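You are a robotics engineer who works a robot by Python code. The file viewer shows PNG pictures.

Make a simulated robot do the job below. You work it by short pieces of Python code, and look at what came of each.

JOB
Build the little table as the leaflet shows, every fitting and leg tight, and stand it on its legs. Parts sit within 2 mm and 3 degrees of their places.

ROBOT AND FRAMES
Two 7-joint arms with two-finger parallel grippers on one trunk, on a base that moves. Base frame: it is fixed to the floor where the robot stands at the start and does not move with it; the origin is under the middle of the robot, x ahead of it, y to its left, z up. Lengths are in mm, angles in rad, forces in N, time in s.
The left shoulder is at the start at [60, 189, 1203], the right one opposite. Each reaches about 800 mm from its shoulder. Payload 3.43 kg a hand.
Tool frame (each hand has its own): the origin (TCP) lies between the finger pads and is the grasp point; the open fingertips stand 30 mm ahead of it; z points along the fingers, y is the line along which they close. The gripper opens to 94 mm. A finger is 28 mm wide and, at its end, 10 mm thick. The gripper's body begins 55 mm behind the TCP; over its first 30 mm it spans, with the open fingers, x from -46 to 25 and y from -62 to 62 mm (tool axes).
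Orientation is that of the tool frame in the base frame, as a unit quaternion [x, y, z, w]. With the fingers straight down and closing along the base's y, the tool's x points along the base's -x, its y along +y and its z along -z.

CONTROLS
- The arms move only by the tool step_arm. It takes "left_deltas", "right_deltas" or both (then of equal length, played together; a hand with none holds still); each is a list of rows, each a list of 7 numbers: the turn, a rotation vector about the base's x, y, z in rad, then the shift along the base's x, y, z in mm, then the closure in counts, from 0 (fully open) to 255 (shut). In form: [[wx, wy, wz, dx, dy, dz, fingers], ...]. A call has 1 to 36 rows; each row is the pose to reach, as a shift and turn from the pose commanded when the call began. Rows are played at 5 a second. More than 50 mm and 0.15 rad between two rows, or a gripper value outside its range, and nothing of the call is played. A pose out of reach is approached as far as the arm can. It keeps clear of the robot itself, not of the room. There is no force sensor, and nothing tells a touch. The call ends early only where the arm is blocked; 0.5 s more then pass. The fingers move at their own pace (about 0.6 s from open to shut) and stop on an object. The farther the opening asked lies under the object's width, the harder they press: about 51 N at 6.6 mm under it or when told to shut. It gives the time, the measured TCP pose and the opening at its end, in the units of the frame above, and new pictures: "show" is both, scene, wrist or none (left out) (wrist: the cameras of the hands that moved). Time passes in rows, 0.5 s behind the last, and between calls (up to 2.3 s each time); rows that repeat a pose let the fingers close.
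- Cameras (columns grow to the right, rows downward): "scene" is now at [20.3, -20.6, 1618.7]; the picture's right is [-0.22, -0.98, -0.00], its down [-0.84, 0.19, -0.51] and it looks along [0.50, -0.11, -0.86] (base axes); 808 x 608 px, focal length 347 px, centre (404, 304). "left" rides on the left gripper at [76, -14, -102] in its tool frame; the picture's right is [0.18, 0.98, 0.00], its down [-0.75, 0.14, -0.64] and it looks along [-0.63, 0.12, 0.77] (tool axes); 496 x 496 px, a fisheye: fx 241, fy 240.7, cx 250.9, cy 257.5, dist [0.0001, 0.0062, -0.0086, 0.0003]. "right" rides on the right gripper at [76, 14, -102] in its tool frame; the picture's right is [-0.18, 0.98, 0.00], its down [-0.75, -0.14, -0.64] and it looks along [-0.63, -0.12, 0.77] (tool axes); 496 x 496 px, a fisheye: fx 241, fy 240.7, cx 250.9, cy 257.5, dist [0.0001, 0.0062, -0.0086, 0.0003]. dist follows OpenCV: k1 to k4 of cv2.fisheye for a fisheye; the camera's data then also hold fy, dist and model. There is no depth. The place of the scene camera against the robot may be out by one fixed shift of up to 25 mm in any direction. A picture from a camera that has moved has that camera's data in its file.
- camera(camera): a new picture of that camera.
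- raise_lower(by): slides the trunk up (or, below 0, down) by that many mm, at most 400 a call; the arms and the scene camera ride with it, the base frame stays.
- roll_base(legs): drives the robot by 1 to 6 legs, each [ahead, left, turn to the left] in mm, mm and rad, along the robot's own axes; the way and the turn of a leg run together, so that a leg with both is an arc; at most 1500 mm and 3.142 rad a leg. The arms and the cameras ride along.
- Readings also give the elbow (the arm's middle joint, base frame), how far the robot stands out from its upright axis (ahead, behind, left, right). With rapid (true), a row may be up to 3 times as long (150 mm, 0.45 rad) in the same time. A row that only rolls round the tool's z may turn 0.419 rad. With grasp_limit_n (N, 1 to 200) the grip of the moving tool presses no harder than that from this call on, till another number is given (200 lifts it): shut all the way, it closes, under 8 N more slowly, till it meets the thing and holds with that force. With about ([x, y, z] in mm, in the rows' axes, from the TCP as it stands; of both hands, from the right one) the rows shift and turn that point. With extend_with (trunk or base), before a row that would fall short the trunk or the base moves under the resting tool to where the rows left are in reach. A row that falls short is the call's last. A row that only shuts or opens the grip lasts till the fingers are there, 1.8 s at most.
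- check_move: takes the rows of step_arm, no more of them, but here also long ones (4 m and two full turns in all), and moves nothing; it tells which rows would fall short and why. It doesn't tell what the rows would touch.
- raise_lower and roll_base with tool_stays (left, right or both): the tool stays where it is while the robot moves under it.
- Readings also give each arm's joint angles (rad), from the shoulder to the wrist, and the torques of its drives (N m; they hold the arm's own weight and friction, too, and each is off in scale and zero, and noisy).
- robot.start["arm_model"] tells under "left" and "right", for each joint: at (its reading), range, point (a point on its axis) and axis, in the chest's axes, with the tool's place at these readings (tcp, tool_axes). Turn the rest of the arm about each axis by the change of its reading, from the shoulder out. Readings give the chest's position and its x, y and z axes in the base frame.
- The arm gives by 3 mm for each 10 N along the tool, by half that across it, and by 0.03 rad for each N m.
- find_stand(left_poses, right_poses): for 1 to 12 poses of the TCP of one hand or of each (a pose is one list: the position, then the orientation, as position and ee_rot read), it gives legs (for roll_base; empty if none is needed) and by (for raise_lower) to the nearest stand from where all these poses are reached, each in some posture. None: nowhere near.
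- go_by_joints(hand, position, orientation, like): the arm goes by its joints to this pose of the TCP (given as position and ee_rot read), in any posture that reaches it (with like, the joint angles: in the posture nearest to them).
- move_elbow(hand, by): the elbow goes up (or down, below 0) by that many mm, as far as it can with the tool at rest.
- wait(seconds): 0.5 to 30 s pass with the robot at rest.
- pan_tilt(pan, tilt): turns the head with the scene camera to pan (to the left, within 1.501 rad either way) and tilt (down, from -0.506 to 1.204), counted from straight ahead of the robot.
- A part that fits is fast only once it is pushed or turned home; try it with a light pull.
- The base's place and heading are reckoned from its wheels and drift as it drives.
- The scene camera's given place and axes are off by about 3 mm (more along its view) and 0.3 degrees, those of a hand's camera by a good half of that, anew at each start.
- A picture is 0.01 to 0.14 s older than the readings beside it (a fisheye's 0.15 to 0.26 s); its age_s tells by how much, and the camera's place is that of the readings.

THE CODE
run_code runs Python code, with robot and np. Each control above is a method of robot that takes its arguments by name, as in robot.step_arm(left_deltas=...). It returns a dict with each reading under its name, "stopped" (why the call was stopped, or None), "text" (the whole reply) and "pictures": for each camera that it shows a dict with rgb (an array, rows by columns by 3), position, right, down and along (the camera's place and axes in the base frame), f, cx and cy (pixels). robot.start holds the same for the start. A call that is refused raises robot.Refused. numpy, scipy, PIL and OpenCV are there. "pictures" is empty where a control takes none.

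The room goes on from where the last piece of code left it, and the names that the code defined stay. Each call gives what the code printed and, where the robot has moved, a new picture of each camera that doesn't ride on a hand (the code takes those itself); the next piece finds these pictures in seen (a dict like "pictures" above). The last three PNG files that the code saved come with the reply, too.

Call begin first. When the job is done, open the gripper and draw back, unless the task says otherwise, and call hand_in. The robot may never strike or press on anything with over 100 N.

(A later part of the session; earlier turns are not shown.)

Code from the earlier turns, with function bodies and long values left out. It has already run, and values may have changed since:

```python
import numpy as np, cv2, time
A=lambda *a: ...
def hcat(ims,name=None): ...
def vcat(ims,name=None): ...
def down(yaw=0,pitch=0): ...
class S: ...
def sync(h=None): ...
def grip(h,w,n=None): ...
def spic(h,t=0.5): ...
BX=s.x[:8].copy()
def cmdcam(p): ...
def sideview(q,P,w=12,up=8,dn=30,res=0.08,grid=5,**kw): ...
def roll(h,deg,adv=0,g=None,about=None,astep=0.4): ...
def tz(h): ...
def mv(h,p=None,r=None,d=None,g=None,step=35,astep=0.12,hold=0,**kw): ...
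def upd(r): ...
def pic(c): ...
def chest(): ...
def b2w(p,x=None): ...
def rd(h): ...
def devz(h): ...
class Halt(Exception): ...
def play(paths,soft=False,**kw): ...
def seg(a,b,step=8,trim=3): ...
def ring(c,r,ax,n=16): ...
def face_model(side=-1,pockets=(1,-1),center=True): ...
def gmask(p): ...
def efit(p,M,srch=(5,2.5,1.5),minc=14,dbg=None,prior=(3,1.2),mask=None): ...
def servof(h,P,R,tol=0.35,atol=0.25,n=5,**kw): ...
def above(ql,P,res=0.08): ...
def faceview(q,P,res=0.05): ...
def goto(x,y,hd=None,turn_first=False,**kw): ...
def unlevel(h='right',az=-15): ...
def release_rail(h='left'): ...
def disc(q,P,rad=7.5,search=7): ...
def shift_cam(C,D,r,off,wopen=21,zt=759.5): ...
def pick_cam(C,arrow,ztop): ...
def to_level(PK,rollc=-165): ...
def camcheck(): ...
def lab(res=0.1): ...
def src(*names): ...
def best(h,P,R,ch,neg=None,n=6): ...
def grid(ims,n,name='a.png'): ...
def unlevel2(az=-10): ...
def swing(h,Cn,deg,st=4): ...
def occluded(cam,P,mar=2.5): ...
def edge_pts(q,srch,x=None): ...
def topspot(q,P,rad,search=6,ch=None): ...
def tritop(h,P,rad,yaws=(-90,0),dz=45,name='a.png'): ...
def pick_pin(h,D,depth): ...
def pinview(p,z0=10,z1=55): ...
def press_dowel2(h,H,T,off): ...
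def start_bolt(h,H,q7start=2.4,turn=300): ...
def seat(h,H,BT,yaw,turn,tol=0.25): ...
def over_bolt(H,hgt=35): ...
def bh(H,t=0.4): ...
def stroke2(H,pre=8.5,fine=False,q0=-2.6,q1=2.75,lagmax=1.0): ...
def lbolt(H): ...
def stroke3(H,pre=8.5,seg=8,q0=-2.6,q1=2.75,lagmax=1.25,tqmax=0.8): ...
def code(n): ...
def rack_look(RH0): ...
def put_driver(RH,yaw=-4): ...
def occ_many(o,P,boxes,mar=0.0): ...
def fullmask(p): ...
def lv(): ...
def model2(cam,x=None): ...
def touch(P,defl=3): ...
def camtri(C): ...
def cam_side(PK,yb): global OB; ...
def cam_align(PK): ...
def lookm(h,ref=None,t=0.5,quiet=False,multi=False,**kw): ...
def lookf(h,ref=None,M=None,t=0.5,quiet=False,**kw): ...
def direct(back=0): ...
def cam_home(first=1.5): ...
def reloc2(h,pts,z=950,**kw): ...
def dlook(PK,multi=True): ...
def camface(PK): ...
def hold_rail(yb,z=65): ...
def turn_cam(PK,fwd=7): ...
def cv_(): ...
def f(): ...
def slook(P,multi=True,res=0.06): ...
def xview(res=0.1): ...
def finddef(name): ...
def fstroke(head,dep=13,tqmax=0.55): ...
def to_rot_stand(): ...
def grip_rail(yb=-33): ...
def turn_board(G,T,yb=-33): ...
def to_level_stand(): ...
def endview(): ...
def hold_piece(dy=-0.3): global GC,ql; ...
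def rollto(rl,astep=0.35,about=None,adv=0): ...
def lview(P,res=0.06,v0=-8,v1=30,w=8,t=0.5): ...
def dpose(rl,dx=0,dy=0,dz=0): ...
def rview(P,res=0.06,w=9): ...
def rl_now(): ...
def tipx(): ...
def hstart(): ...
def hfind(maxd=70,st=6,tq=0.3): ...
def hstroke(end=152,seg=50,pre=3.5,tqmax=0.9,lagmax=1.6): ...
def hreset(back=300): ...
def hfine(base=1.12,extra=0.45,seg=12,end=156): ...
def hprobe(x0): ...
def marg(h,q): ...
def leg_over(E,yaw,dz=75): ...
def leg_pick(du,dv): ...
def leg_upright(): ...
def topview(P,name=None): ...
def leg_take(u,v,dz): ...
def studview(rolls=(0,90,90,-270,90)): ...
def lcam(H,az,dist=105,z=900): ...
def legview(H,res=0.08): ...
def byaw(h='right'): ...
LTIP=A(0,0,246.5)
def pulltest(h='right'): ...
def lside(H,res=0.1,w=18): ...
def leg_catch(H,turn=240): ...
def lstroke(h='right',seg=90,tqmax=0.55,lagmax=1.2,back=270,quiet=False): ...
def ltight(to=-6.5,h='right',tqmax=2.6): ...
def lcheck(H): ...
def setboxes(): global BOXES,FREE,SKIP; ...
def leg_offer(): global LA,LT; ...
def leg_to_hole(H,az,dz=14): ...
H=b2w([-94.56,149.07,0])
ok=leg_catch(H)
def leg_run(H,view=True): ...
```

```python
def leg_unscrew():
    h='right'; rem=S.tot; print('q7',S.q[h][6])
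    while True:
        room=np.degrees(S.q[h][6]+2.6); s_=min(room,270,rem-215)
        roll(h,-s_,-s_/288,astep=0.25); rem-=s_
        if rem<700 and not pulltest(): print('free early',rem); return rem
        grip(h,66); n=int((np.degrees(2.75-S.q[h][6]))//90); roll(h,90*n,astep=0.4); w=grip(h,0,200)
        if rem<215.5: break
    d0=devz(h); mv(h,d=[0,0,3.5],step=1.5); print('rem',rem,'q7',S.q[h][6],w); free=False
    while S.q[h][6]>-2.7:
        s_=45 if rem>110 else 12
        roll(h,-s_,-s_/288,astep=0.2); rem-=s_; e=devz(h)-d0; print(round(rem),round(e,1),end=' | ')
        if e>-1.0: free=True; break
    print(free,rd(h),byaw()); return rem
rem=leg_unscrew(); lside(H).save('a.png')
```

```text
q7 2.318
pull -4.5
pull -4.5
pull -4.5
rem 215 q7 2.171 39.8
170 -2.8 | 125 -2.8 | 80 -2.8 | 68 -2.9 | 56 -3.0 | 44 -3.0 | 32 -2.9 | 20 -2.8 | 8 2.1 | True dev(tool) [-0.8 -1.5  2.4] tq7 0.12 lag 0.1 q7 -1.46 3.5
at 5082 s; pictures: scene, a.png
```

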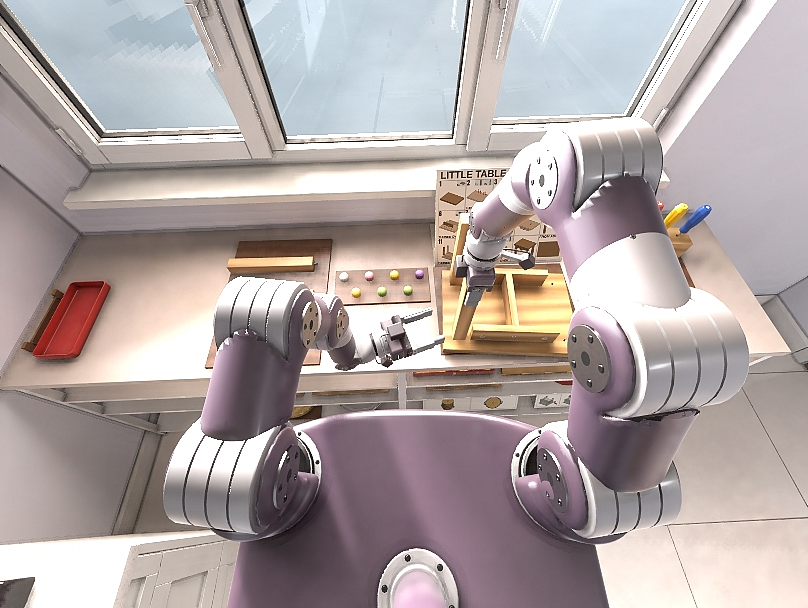

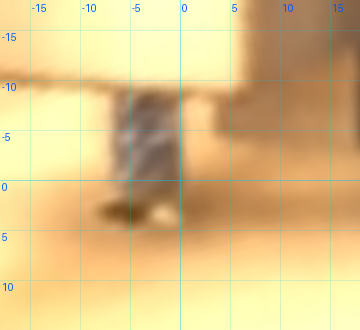

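```python
mv('right',d=[0,0,2]); roll('right',-48,astep=0.3); print(byaw(),S.q['right'][6]); legview(H,0.1).save('a.png')
```

```text
-38.5 -2.286
tip [-0.31 -1.49  1.3 ] tilt [-0.75 -0.04  0.5 ] 102 dev(tool) [ 1.5 -1.   3.4] tq7 0.11 lag 0.0 q7 -2.29
at 5084 s; pictures: scene, a.png
```

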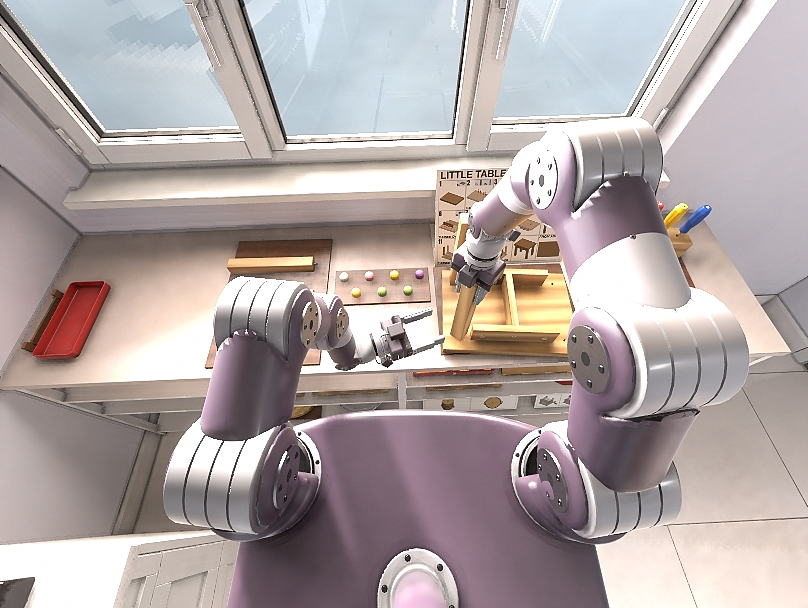

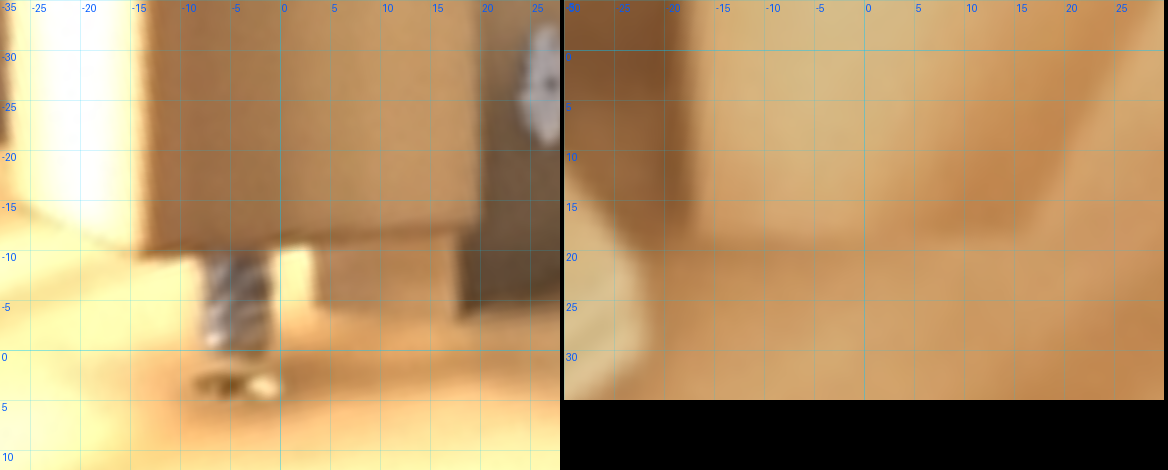

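```python
def leg_run(H,tot0,seat,unc=0,view=True):
    h='right'; S.tot=tot0; t=0
    for k in range(14):
        grip(h,66); roll(h,-270,astep=0.4); w=grip(h,0,200); done=0; log=[]
        while done<269.9:
            togo=seat-unc-30-(S.tot+done)
            s_=min(135,togo) if togo>6 else (6 if unc==0 else 12)
            s_=min(s_,270-done); roll(h,s_,s_/288,astep=0.2); done+=s_; log.append((round(tz(h),1),round(S.tq[h][6],2)))
            if S.tq[h][6]>0.4 or tz(h)<-1.0: t=1; break
        S.tot+=done
        if t or k%4==0: print(w,'tot',S.tot,'yaw %.1f'%byaw(h),log[-3:],S.cr[h].inv().apply(S.pos[h]-S.cp[h]).round(1))
        if t: break
    if view: lside(H).save('b.png')
    return t
mv('right',d=[0,0.4,0]); ok=leg_catch(H,280); print(ok,byaw())
if ok: print(leg_run(H,280,3190))
```

```text
d0 -3.21342617673497
dev(tool) [ 0.9 -0.9  4.2] tq7 0.04 lag 0.0 q7 -2.29
dev(tool) [ 0.4 -0.4  3.3] tq7 0.08 lag 0.0 q7 -2.29
dev(tool) [ 0.4 -0.5  1.2] tq7 0.07 lag 0.0 q7 -2.29
dev(tool) [ 0.4 -0.7 -1. ] tq7 0.09 lag 0.0 q7 -2.29
dev(tool) [ 0.5 -0.9 -1. ] tq7 0.07 lag 0.0 q7 -2.29
dev(tool) [-1.1  0.1 -1.1] tq7 0.09 lag -0.2 q7 -0.72
dev(tool) [-1.3  1.7 -0.1] tq7 0.12 lag 0.1 q7 0.86
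dev(tool) [ 2.   1.1 -0.1] tq7 0.06 lag 0.1 q7 2.43
dev(tool) [ 0.5 -0.2 -0.7] tq7 0.07 lag 0.1 q7 2.61
pull -5.5
True 41.50000000000003
39.9 tot 550 yaw 41.5 [(0.3, 0.04), (0.2, 0.06)] [1.3 0.5 4.2]
40.0 tot 1630 yaw 41.5 [(0.2, 0.11), (0.3, 0.04)] [ 0.2 -0.4  3.2]
40.2 tot 2710 yaw 41.5 [(0.4, 0.08), (0.3, 0.04)] [0.9 0.7 3.7]
40.0 tot 3334 yaw -42.5 [(0.0, 0.11), (-0.0, 0.12), (-1.0, 0.58)] [-1.1 -1.1  3.1]
1
at 5228 s; pictures: scene, a.png, b.png
```

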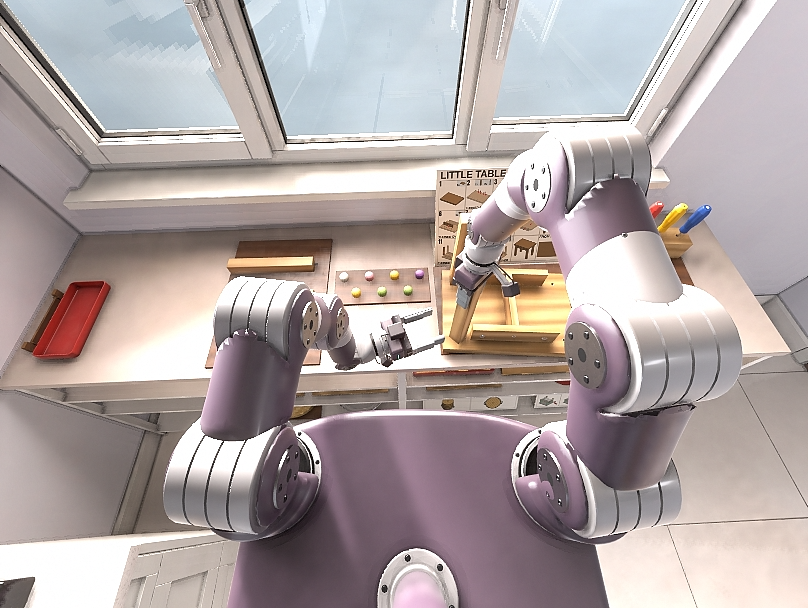

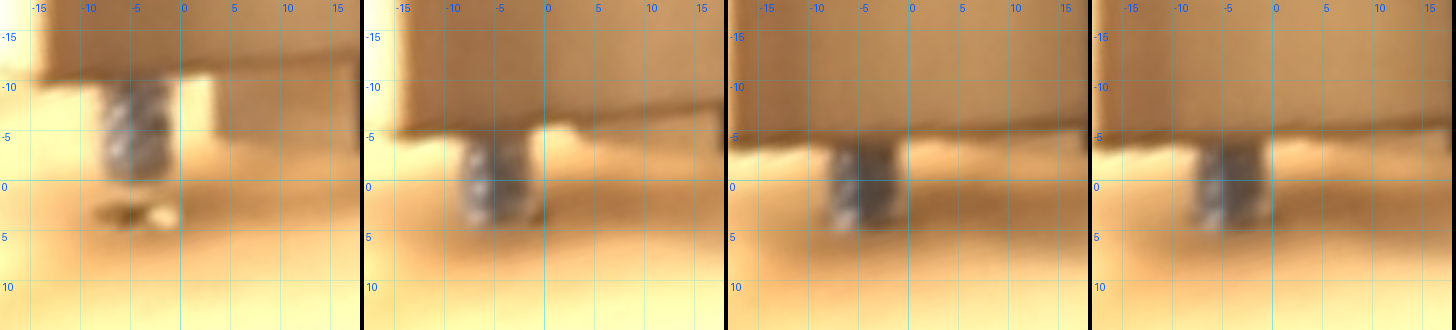

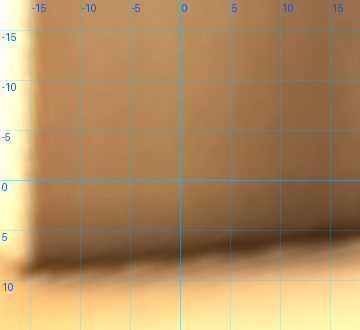

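```python
rem=leg_unscrew(); mv('right',d=[0,0,2]); 
d_=(11.5-byaw())%90
while S.q['right'][6]-np.radians(d_+90)>-2.75: d_+=90
roll('right',-d_,astep=0.3); print(byaw(),S.q['right'][6]); legview(H,0.1).save('a.png')
```

```text
q7 -0.663
pull -3.6
pull -4.5
pull -4.5
rem 215.0 q7 1.47 40.0
170 -3.6 | 125 -3.5 | 80 -4.4 | 68 -4.4 | 56 -4.5 | 44 -4.4 | 32 -4.4 | 20 -4.3 | 8 -4.2 | -4 -3.5 | -16 -3.5 | -28 -3.5 | False dev(tool) [ 1.6 -0.1  6.5] tq7 0.04 lag 0.1 q7 -2.78 -10.499999999999858
TEXT: ['right hand out of reach, approached as far as the arm can: row 2 (row 2: joint 7 at its end (1 is at the shoulder); short by 2.0 mm and 0.07 rad)']
right pos [ 472.936  -84.808 1022.543] err [ 0.101  3.305 -4.75 ] rerr(deg) [-1.6 -0.  -4.4] w 40.0 q [-0.17  0.6   0.52  1.59 -0.06  0.44 -3.01] tq [  0.9 -16.1  -7.5  -3.1  -0.3  -0.2   0.1] t 5350.4
Traceback (most recent call last):
  File "code352", line 4, in <module>
    roll('right',-d_,astep=0.3); print(byaw(),S.q['right'][6]); legview(H,0.1).save('a.png')
    ~~~~^^^^^^^^^^^^^^^^^^^^^^^
  File "code44", line 14, in roll
    return play({h:ps})
  File "code89", line 6, in play
    if not ok and not soft: raise Halt('move failed')
                            ^^^^^^^^^^^^^^^^^^^^^^^^^
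Halt: move failed
at 5350 s; pictures: scene
```

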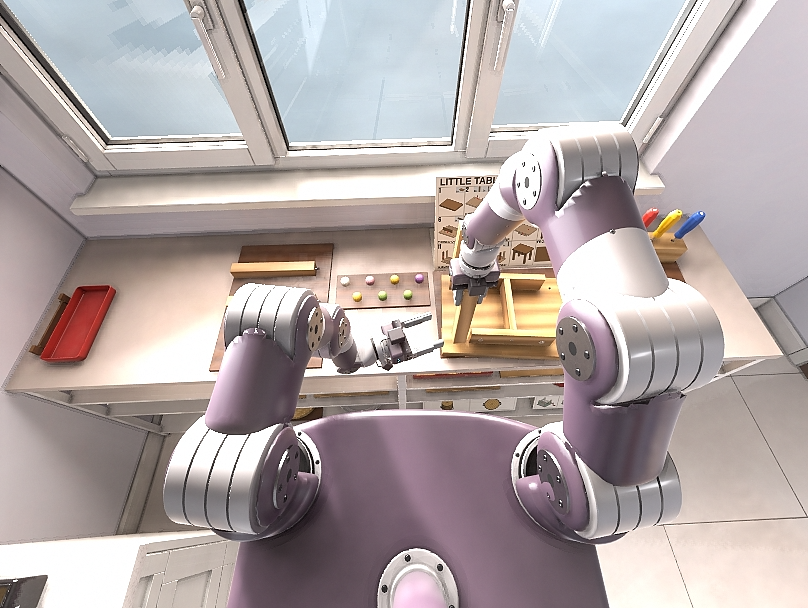

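```python
print(S.cp['right'],np.degrees((S.cr['right']*down(BX[3],0).inv()).as_rotvec()),chest()[0],S.cp['left'],S.pos['left']); legview(H,0.1).save('a.png')
```

```text
[ 472.936  -84.808 1022.543] [  -0.195   -2.348 -172.848] [  24.739   39.642 1287.143] [434.311   5.882 900.   ] [433.777   5.25  898.243]
tip [-0.22 -5.05  2.37] tilt [ 0.09 -0.38  0.28] 99 dev(tool) [-0.1  0.3 -0.2] tq7 0.06 lag 0.1 q7 -3.01
at 5351 s; pictures: scene, a.png
```

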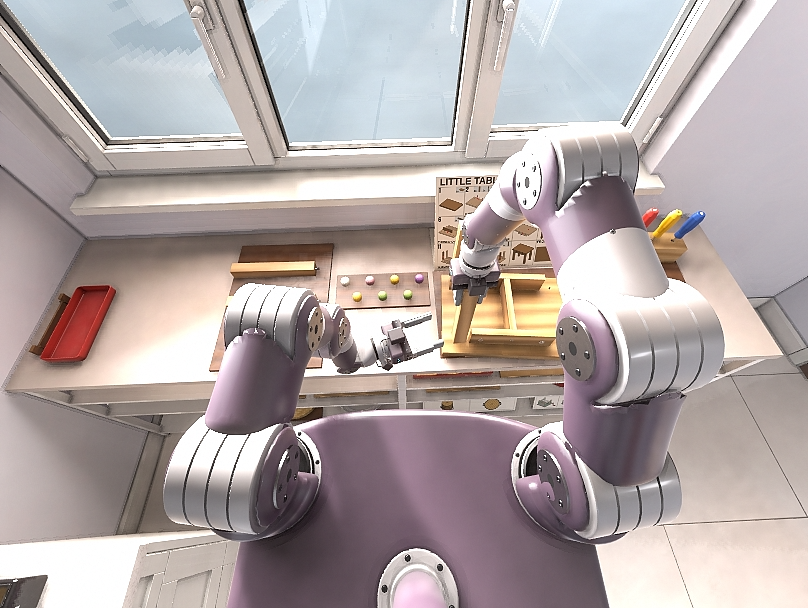

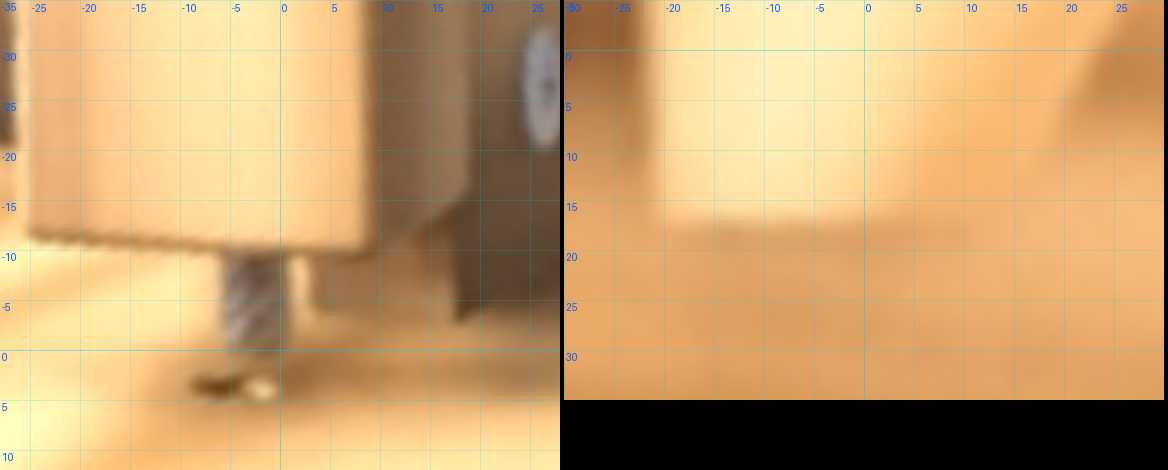

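```python
mv('right',S.cp['right']+A(0,0,3)); r=down(BX[3]+173,0); tip=S.cp['right']+S.cr['right'].apply(LTIP); mv('right',tip-r.apply(LTIP),r); roll('right',173-101.5,astep=0.3)
T,R,q=lookm('right',multi=True,quiet=True); e=H-(T+R.apply(LTIP)); print(e); mv('right',d=[e[0],e[1],0]); print(byaw(),S.q['right'][6]); legview(H,0.1).save('a.png')
```

```text
[ 2.048  7.115 -5.445]
11.5 -1.58
tip [-0.41 -0.34  5.9 ] tilt [-0.77  0.17  0.79] 104 dev(tool) [ 0.3  0.7 -1.6] tq7 0.06 lag -0.3 q7 -1.58
at 5356 s; pictures: scene, a.png
```

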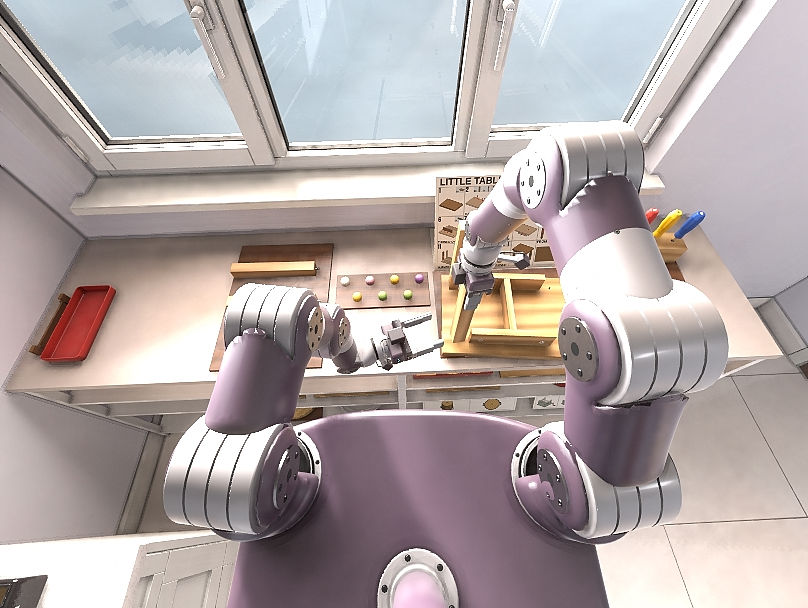

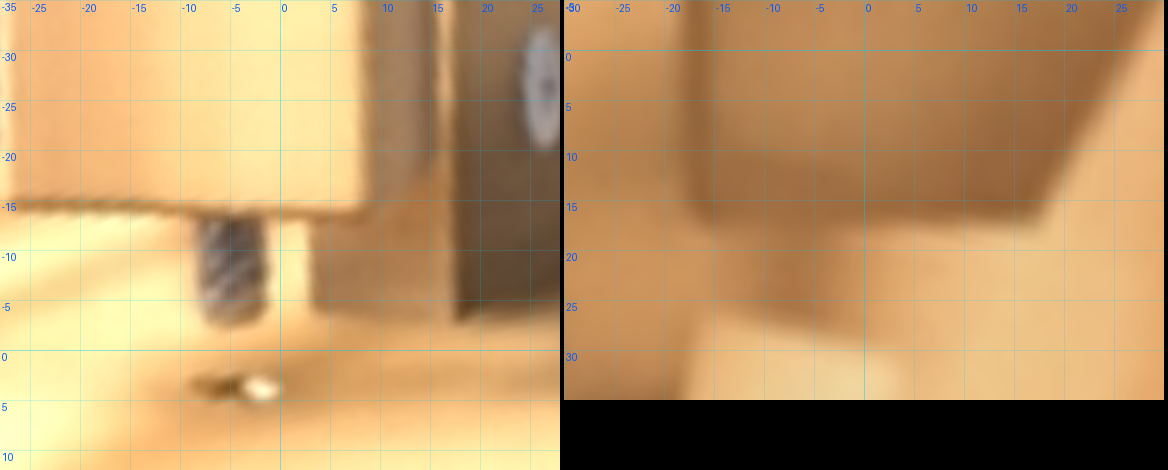

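```python
roll('right',0.7); mv('right',d=[0,-0.2,-3],step=2); ok=leg_catch(H,240); print(ok,byaw())
if ok: print(leg_run(H,240,3330,150))
```

```text
d0 0.008774018024155339
dev(tool) [ 0.2 -0.4  0.6] tq7 0.08 lag -0.1 q7 -1.56
dev(tool) [-0.3  0.2 -0.5] tq7 0.00 lag -0.1 q7 -1.56
dev(tool) [ 0.9  0.8 -1.2] tq7 0.04 lag -0.1 q7 -1.56
dev(tool) [ 0.8  0.6 -3.3] tq7 0.07 lag -0.1 q7 -1.56
dev(tool) [ 0.7  0.9 -4.2] tq7 0.04 lag -0.1 q7 -1.57
dev(tool) [ 0.8 -0.7 -4.3] tq7 0.07 lag -0.0 q7 0.02
dev(tool) [-1.3 -1.3 -4.3] tq7 0.02 lag -0.2 q7 1.59
dev(tool) [-1.8  1.4 -4.9] tq7 0.08 lag -0.3 q7 2.62
pull -4.5
True 40.80000000000004
40.1 tot 510 yaw 40.8 [(-0.2, 0.1), (0.1, 0.04)] [-0.9  1.7  0.3]
40.1 tot 1590 yaw 40.8 [(0.1, 0.12), (0.3, 0.14)] [-2.3  1.3  0.6]
40.0 tot 2670 yaw 40.8 [(0.2, 0.09), (-0.1, 0.05)] [-2.   0.8  0.7]
40.1 tot 3198 yaw -37.2 [(-0.0, 0.07), (-0.4, 0.12), (-2.4, 0.9)] [-1.6  1.4  0.8]
1
at 5484 s; pictures: scene, a.png, b.png
```

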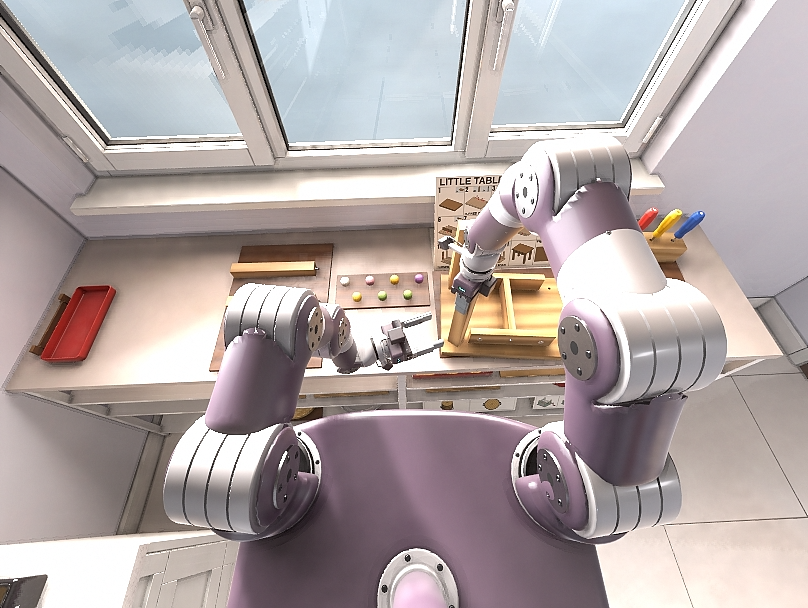

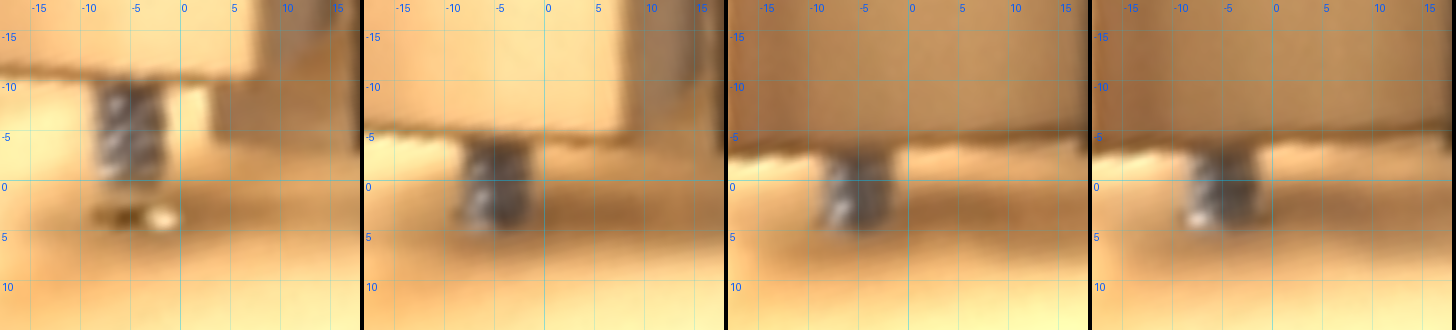

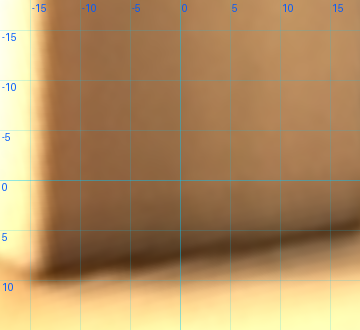

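```python
def leg_unscrew():
    h='right'; rem=S.tot; c=np.degrees(S.q[h][6])-rem; last=150+((152-c-150)%90); print('last',last)
    while True:
        room=np.degrees(S.q[h][6]+2.6); s_=min(room,270,rem-last)
        roll(h,-s_,-s_/288,astep=0.25); rem-=s_
        if rem<700 and not pulltest(): print('free early',rem); return True
        grip(h,66); n=int((158-np.degrees(S.q[h][6]))//90); roll(h,90*n,astep=0.4); w=grip(h,0,200)
        if rem<last+0.5: break
    d0=devz(h); mv(h,d=[0,0,3.5],step=1.5); print('rem',rem,'q7',S.q[h][6],w); free=False
    while S.q[h][6]>-2.65:
        s_=45 if rem>110 else 10
        roll(h,-s_,-s_/288,astep=0.2); rem-=s_; e=devz(h)-d0; print(round(rem),round(e,1),end=' | ')
        if e>-1.0: free=True; break
    print(free,rd(h),byaw()); return free
free=leg_unscrew()
if free:
    mv('right',d=[0,0,2]); legview(H,0.1).save('a.png')
```

```text
last 153.8079320974034
pull -4.5
pull -4.5
pull -5.5
rem 153.8079320974034 q7 2.669 40.0
109 -2.5 | 99 -2.5 | 89 -2.4 | 79 -2.5 | 69 -2.4 | 59 -2.4 | 49 -2.5 | 39 -2.4 | 29 -2.4 | 19 -2.5 | 9 -2.4 | -1 -2.4 | -11 -2.5 | -21 -2.6 | -31 -3.1 | -41 -3.1 | -51 -0.6 | True dev(tool) [-0.6  0.2  1.8] tq7 0.06 lag -0.2 q7 -0.89 -28.007932097403256
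tip [-2.31 -0.51  1.34] tilt [-0.3   0.54  0.77] 128 dev(tool) [0.6 0.1 1.6] tq7 0.04 lag -0.1 q7 -0.89
at 5601 s; pictures: scene, a.png
```

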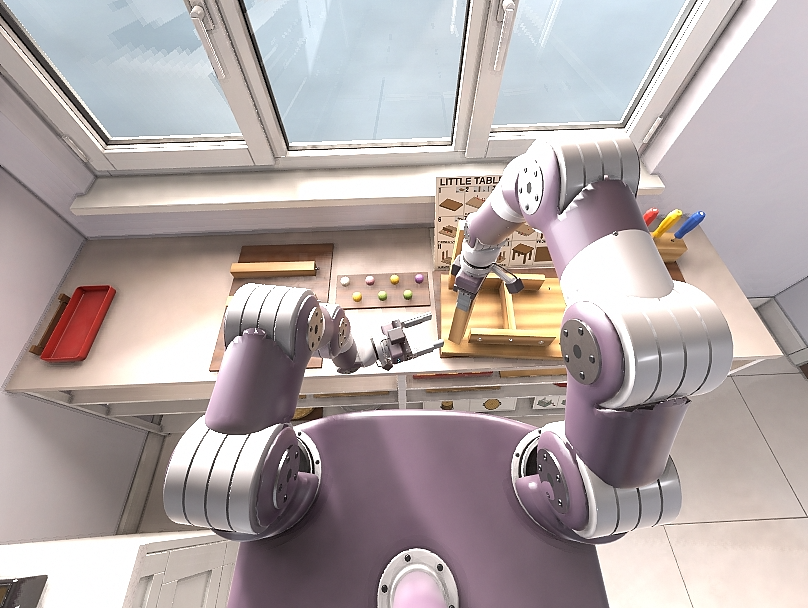

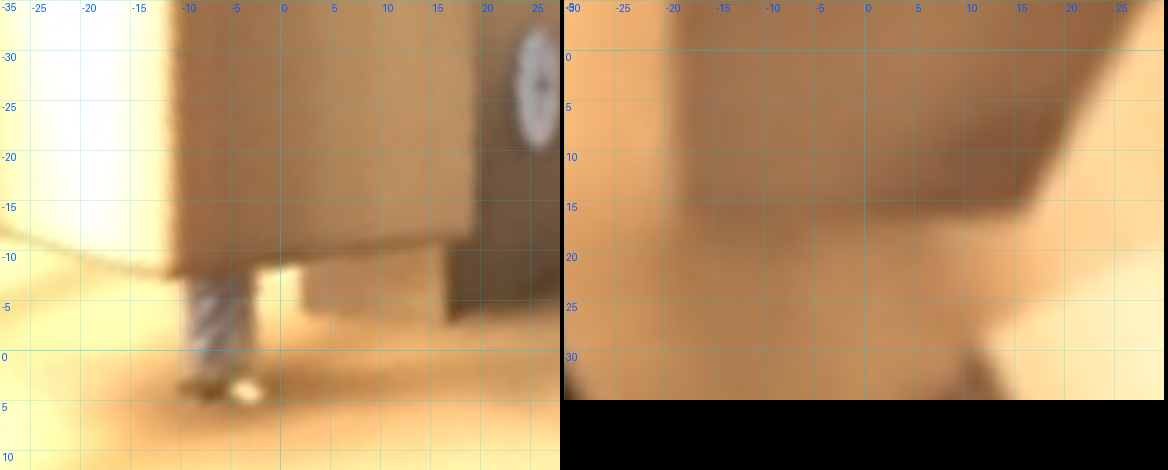

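```python
def zoomv(H): return sideview(cmdcam(spic('left')),H,14,12,9,0.06)[0]
def leg_settle(H,start):
    h='right'; d0=devz(h)
    for k in range(7):
        mv(h,d=[0,0,-2.2],step=2)
        if devz(h)-d0>2.3: break
    mv(h,d=[0,0,-max(0,4.2-(devz(h)-d0))]); print(d0,rd(h))
    d_=(start-byaw())%90
    while S.q[h][6]-np.radians(d_+90)>-2.8: d_+=90
    if S.q[h][6]-np.radians(d_)<-2.85: raise Halt('range')
    roll(h,-d_,astep=0.15); i0=zoomv(H); P=S.cp[h].copy(); R=S.cr[h]
    ps=[(P+A(np.cos(a),np.sin(a),0)*1.5,R) for a in np.arange(0,2*np.pi+0.1,np.pi/4)]+[(P,R)]
    play({h:ps}); i1=zoomv(H); print(rd(h),byaw()); S.pre=devz(h)-d0; return [i0,i1]
mv('right',d=[0.5,0,0]); ims=leg_settle(H,51.2)
mv('right',d=[0,0,S.pre+3],step=1.5); ims.append(zoomv(H)); print(rd('right')); mv('right',d=[0,0,-S.pre-3],step=2); ims.append(zoomv(H)); print(rd('right'))
hcat(ims,'a.png')
```

```text
-1.602309551081476 dev(tool) [ 0.4 -0.8 -2.6] tq7 0.11 lag -0.1 q7 -0.89
dev(tool) [ 1.2  0.  -1.7] tq7 0.08 lag -0.2 q7 -2.27 -38.79999999999998
dev(tool) [0.  1.8 2.4] tq7 0.10 lag -0.2 q7 -2.27
dev(tool) [ 1.   0.4 -1.7] tq7 0.07 lag -0.2 q7 -2.27
at 5613 s; pictures: scene, a.png
```

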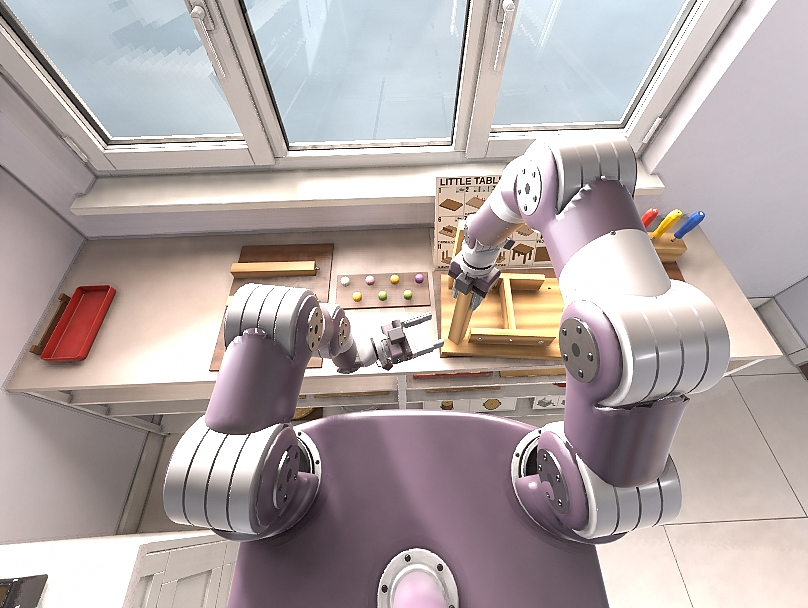

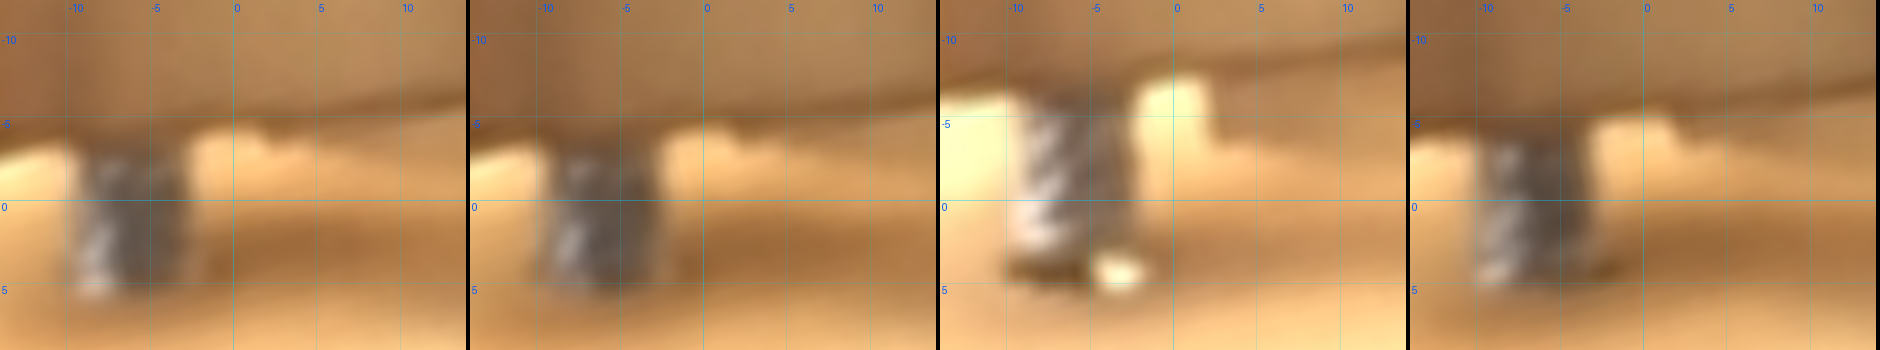

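```python
def wiggle(r=1.5):
    h='right'; P=S.cp[h].copy(); R=S.cr[h]
    play({h:[(P+A(np.cos(a),np.sin(a),0)*r,R) for a in np.arange(0,2*np.pi+0.1,np.pi/4)]+[(P,R)]})
mv('right',d=[0,0,-0.7]); wiggle(); i0=zoomv(H); print(rd('right')); i0.save('a.png')
```

```text
dev(tool) [ 1.   0.2 -2.4] tq7 0.14 lag -0.2 q7 -2.27
at 5616 s; pictures: scene, a.png
```

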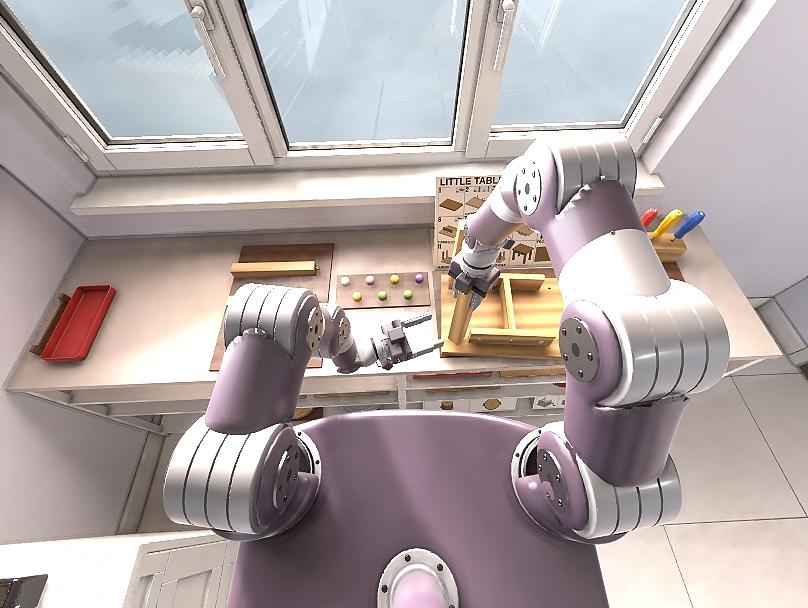

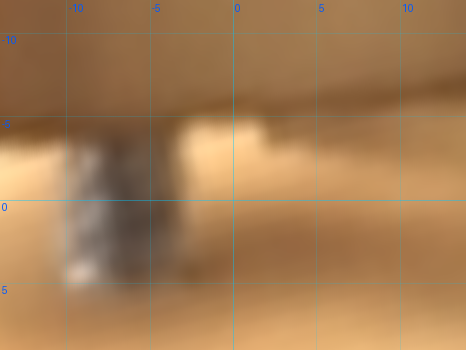

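```python
mv('right',d=[0,0,7],step=2); roll('right',90,astep=0.3); mv('right',d=[-0.5,-0.2,0]); i0=zoomv(H); mv('right',d=[0,0,-7],step=2); i1=zoomv(H); roll('right',-90,astep=0.15); i2=zoomv(H); print(rd('right'),byaw()); hcat([i0,i1,i2],'a.png')
```

```text
dev(tool) [-0.4  0.5 -1.9] tq7 0.05 lag 0.3 q7 -2.26 -38.79999999999998
at 5625 s; pictures: scene, a.png
```

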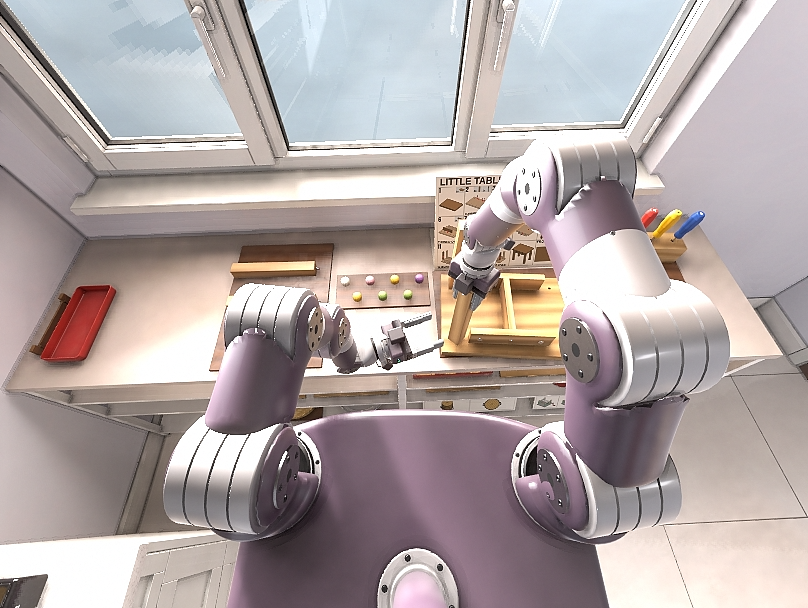

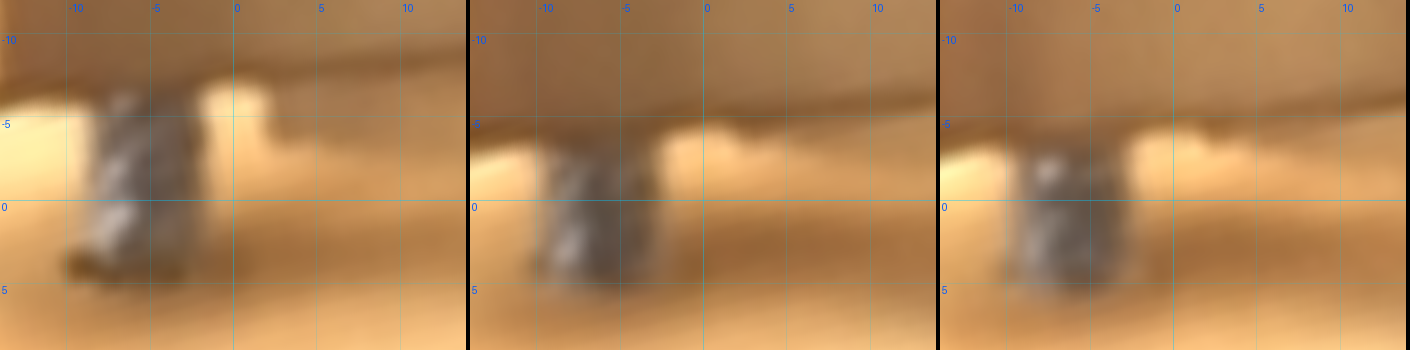

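```python
def leg_bite(H,pre=4.2):
    h='right'; turn=int(np.degrees(2.62-S.q[h][6])); left=turn
    while left>0:
        s_=min(90,left); roll(h,s_,s_/300,astep=0.2); left-=s_
        if tz(h)<-2: raise Halt('stiff')
    print(rd(h)); mv(h,d=[0,0,pre],step=1.5); ok=pulltest(); print(turn,ok); return turn if ok else 0
mv('right',d=[0,0,-0.7]); turn=leg_bite(H)
if turn: print(leg_run(H,turn,3191))
```

```text
dev(tool) [ 0.7  0.5 -2.9] tq7 0.09 lag -0.3 q7 2.58
pull -4.4
279 True
40.0 tot 549 yaw 42.2 [(-0.2, 0.14), (-0.0, 0.03)] [-0.6  0.3  2.1]
39.9 tot 1629 yaw 42.2 [(-0.2, 0.06), (0.3, 0.07)] [-0.5  0.2  1.3]
40.1 tot 2709 yaw 42.2 [(-0.2, 0.12), (0.1, 0.1)] [-1.3  2.1  2. ]
40.2 tot 3203 yaw -1.8 [(-0.2, 0.08), (-0.1, 0.13), (-1.5, 0.54)] [-0.5 -1.4  1.5]
1
at 5748 s; pictures: scene, b.png
```

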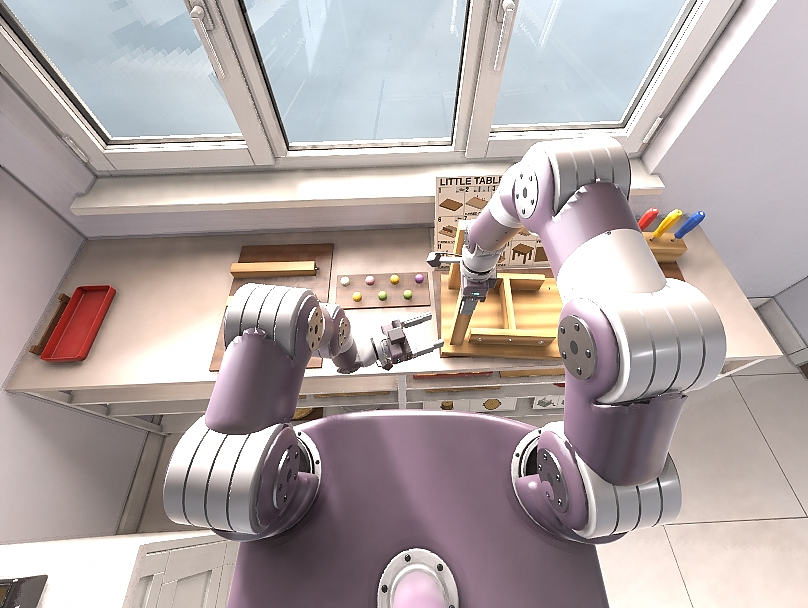

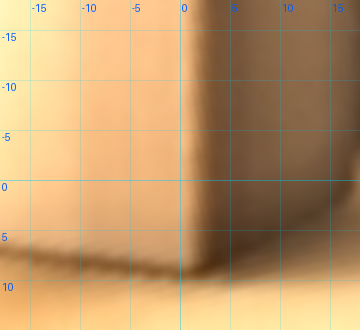

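```python
free=leg_unscrew()
if free:
    mv('right',d=[0,0,2]); d_=(10.7-byaw())%90
    while S.q['right'][6]-np.radians(d_+90)>-2.75: d_+=90
    if S.q['right'][6]-np.radians(d_)<-2.75: d_-=90
    roll('right',-d_,astep=0.3); print(byaw(),S.q['right'][6]); hcat([legview(H,0.1),zoomv(H)],'a.png')
```

```text
last 194.10213227746226
pull -4.5
pull -5.6
pull -4.5
rem 194.10213227746226 q7 2.674 40.2
149 -3.5 | 104 -4.1 | 94 -4.0 | 84 -4.1 | 74 -4.1 | 64 -4.1 | 54 -3.3 | 44 -3.0 | 34 -3.2 | 24 -3.9 | 14 0.8 | True dev(tool) [ 0.5 -1.   1.5] tq7 0.12 lag -0.1 q7 -0.46 37.09786772253773
10.699999999999989 -1.569
tip [-0.52 -2.19 -0.34] tilt [-0.62 -0.06  0.98] 105 dev(tool) [1.4 0.6 4.2] tq7 0.10 lag -0.4 q7 -1.57
at 5864 s; pictures: scene, a.png
```

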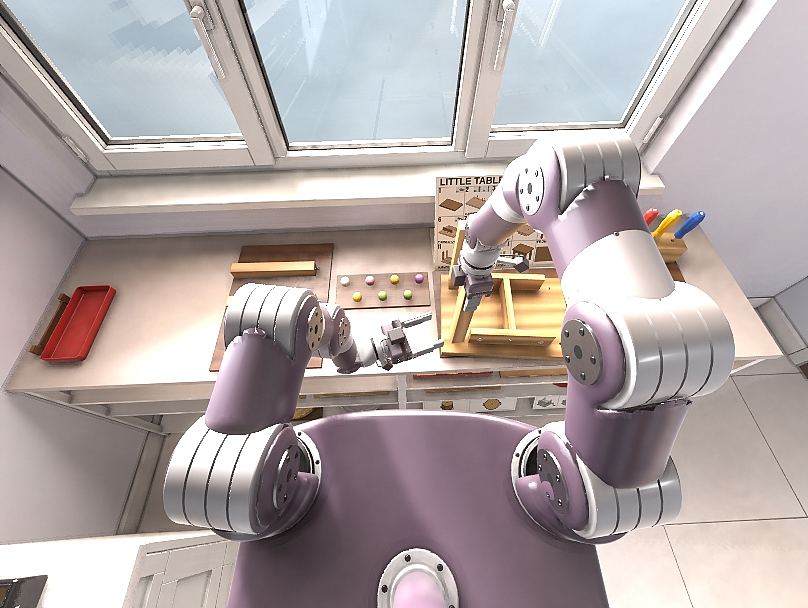

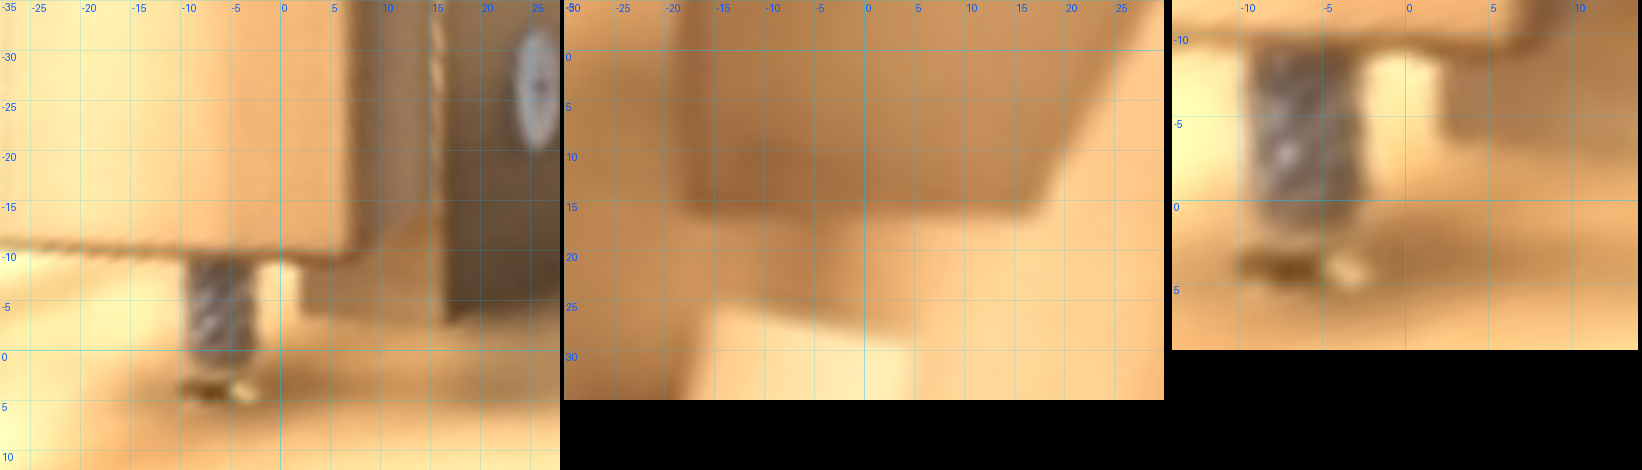

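```python
def setdown(pre=4.2):
    h='right'; d0=devz(h)
    for k in range(7):
        mv(h,d=[0,0,-2.2],step=2)
        if devz(h)-d0>2.3: break
    mv(h,d=[0,0,-max(0,pre-(devz(h)-d0))]); print('d0 %.1f'%d0,rd(h))
setdown(); ims=[zoomv(H)]; Z=S.cp['right'][2]
mv('right',d=[0,0,9],step=3); mv('right',d=[0.85,0.3,0]); ims.append(zoomv(H)); mv('right',d=[0,0,-9],step=2); ims.append(zoomv(H)); print(rd('right')); hcat(ims,'a.png')
```

```text
d0 -4.2 dev(tool) [ 1.   0.3 -0. ] tq7 0.04 lag -0.3 q7 -1.56
dev(tool) [ 0.2  1.1 -0.6] tq7 0.12 lag -0.3 q7 -1.56
at 5871 s; pictures: scene, a.png
```

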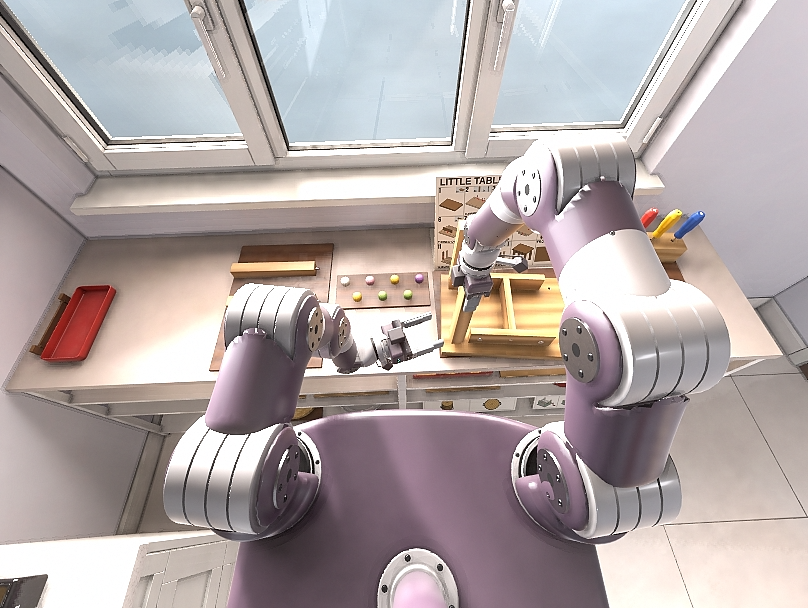

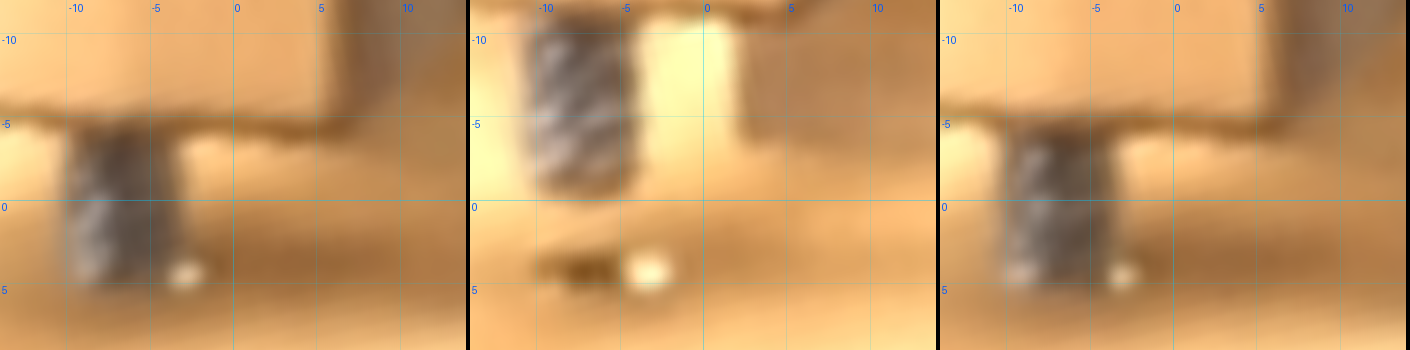

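```python
turn=leg_bite(H)
if turn: print(leg_run(H,turn,3330,150))
```

```text
dev(tool) [-0.8  1.   0.8] tq7 0.11 lag 0.0 q7 2.59
pull -1.1
239 False
at 5879 s; pictures: scene
```

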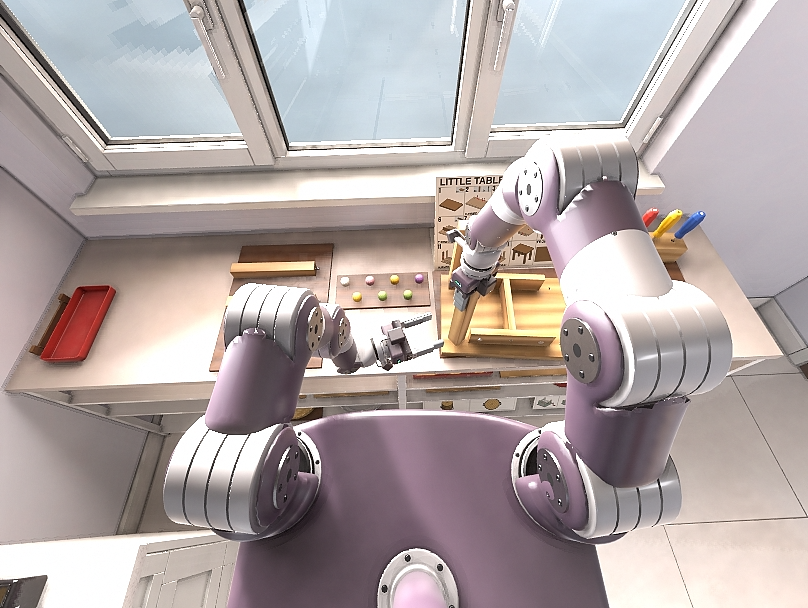

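```python
mv('right',d=[0,0,5],step=3); roll('right',-239,astep=0.3); mv('right',d=[-0.85,-0.3,0]); print(byaw()); i0=legview(H,0.1); i1=zoomv(H); hcat([i0,i1],'a.png')
```

```text
10.699999999999989
tip [-2.03 -3.1   0.65] tilt [-0.65  0.04  0.9 ] 106 dev(tool) [1.3 0.6 3.2] tq7 0.07 lag 0.0 q7 -1.56
at 5885 s; pictures: scene, a.png
```

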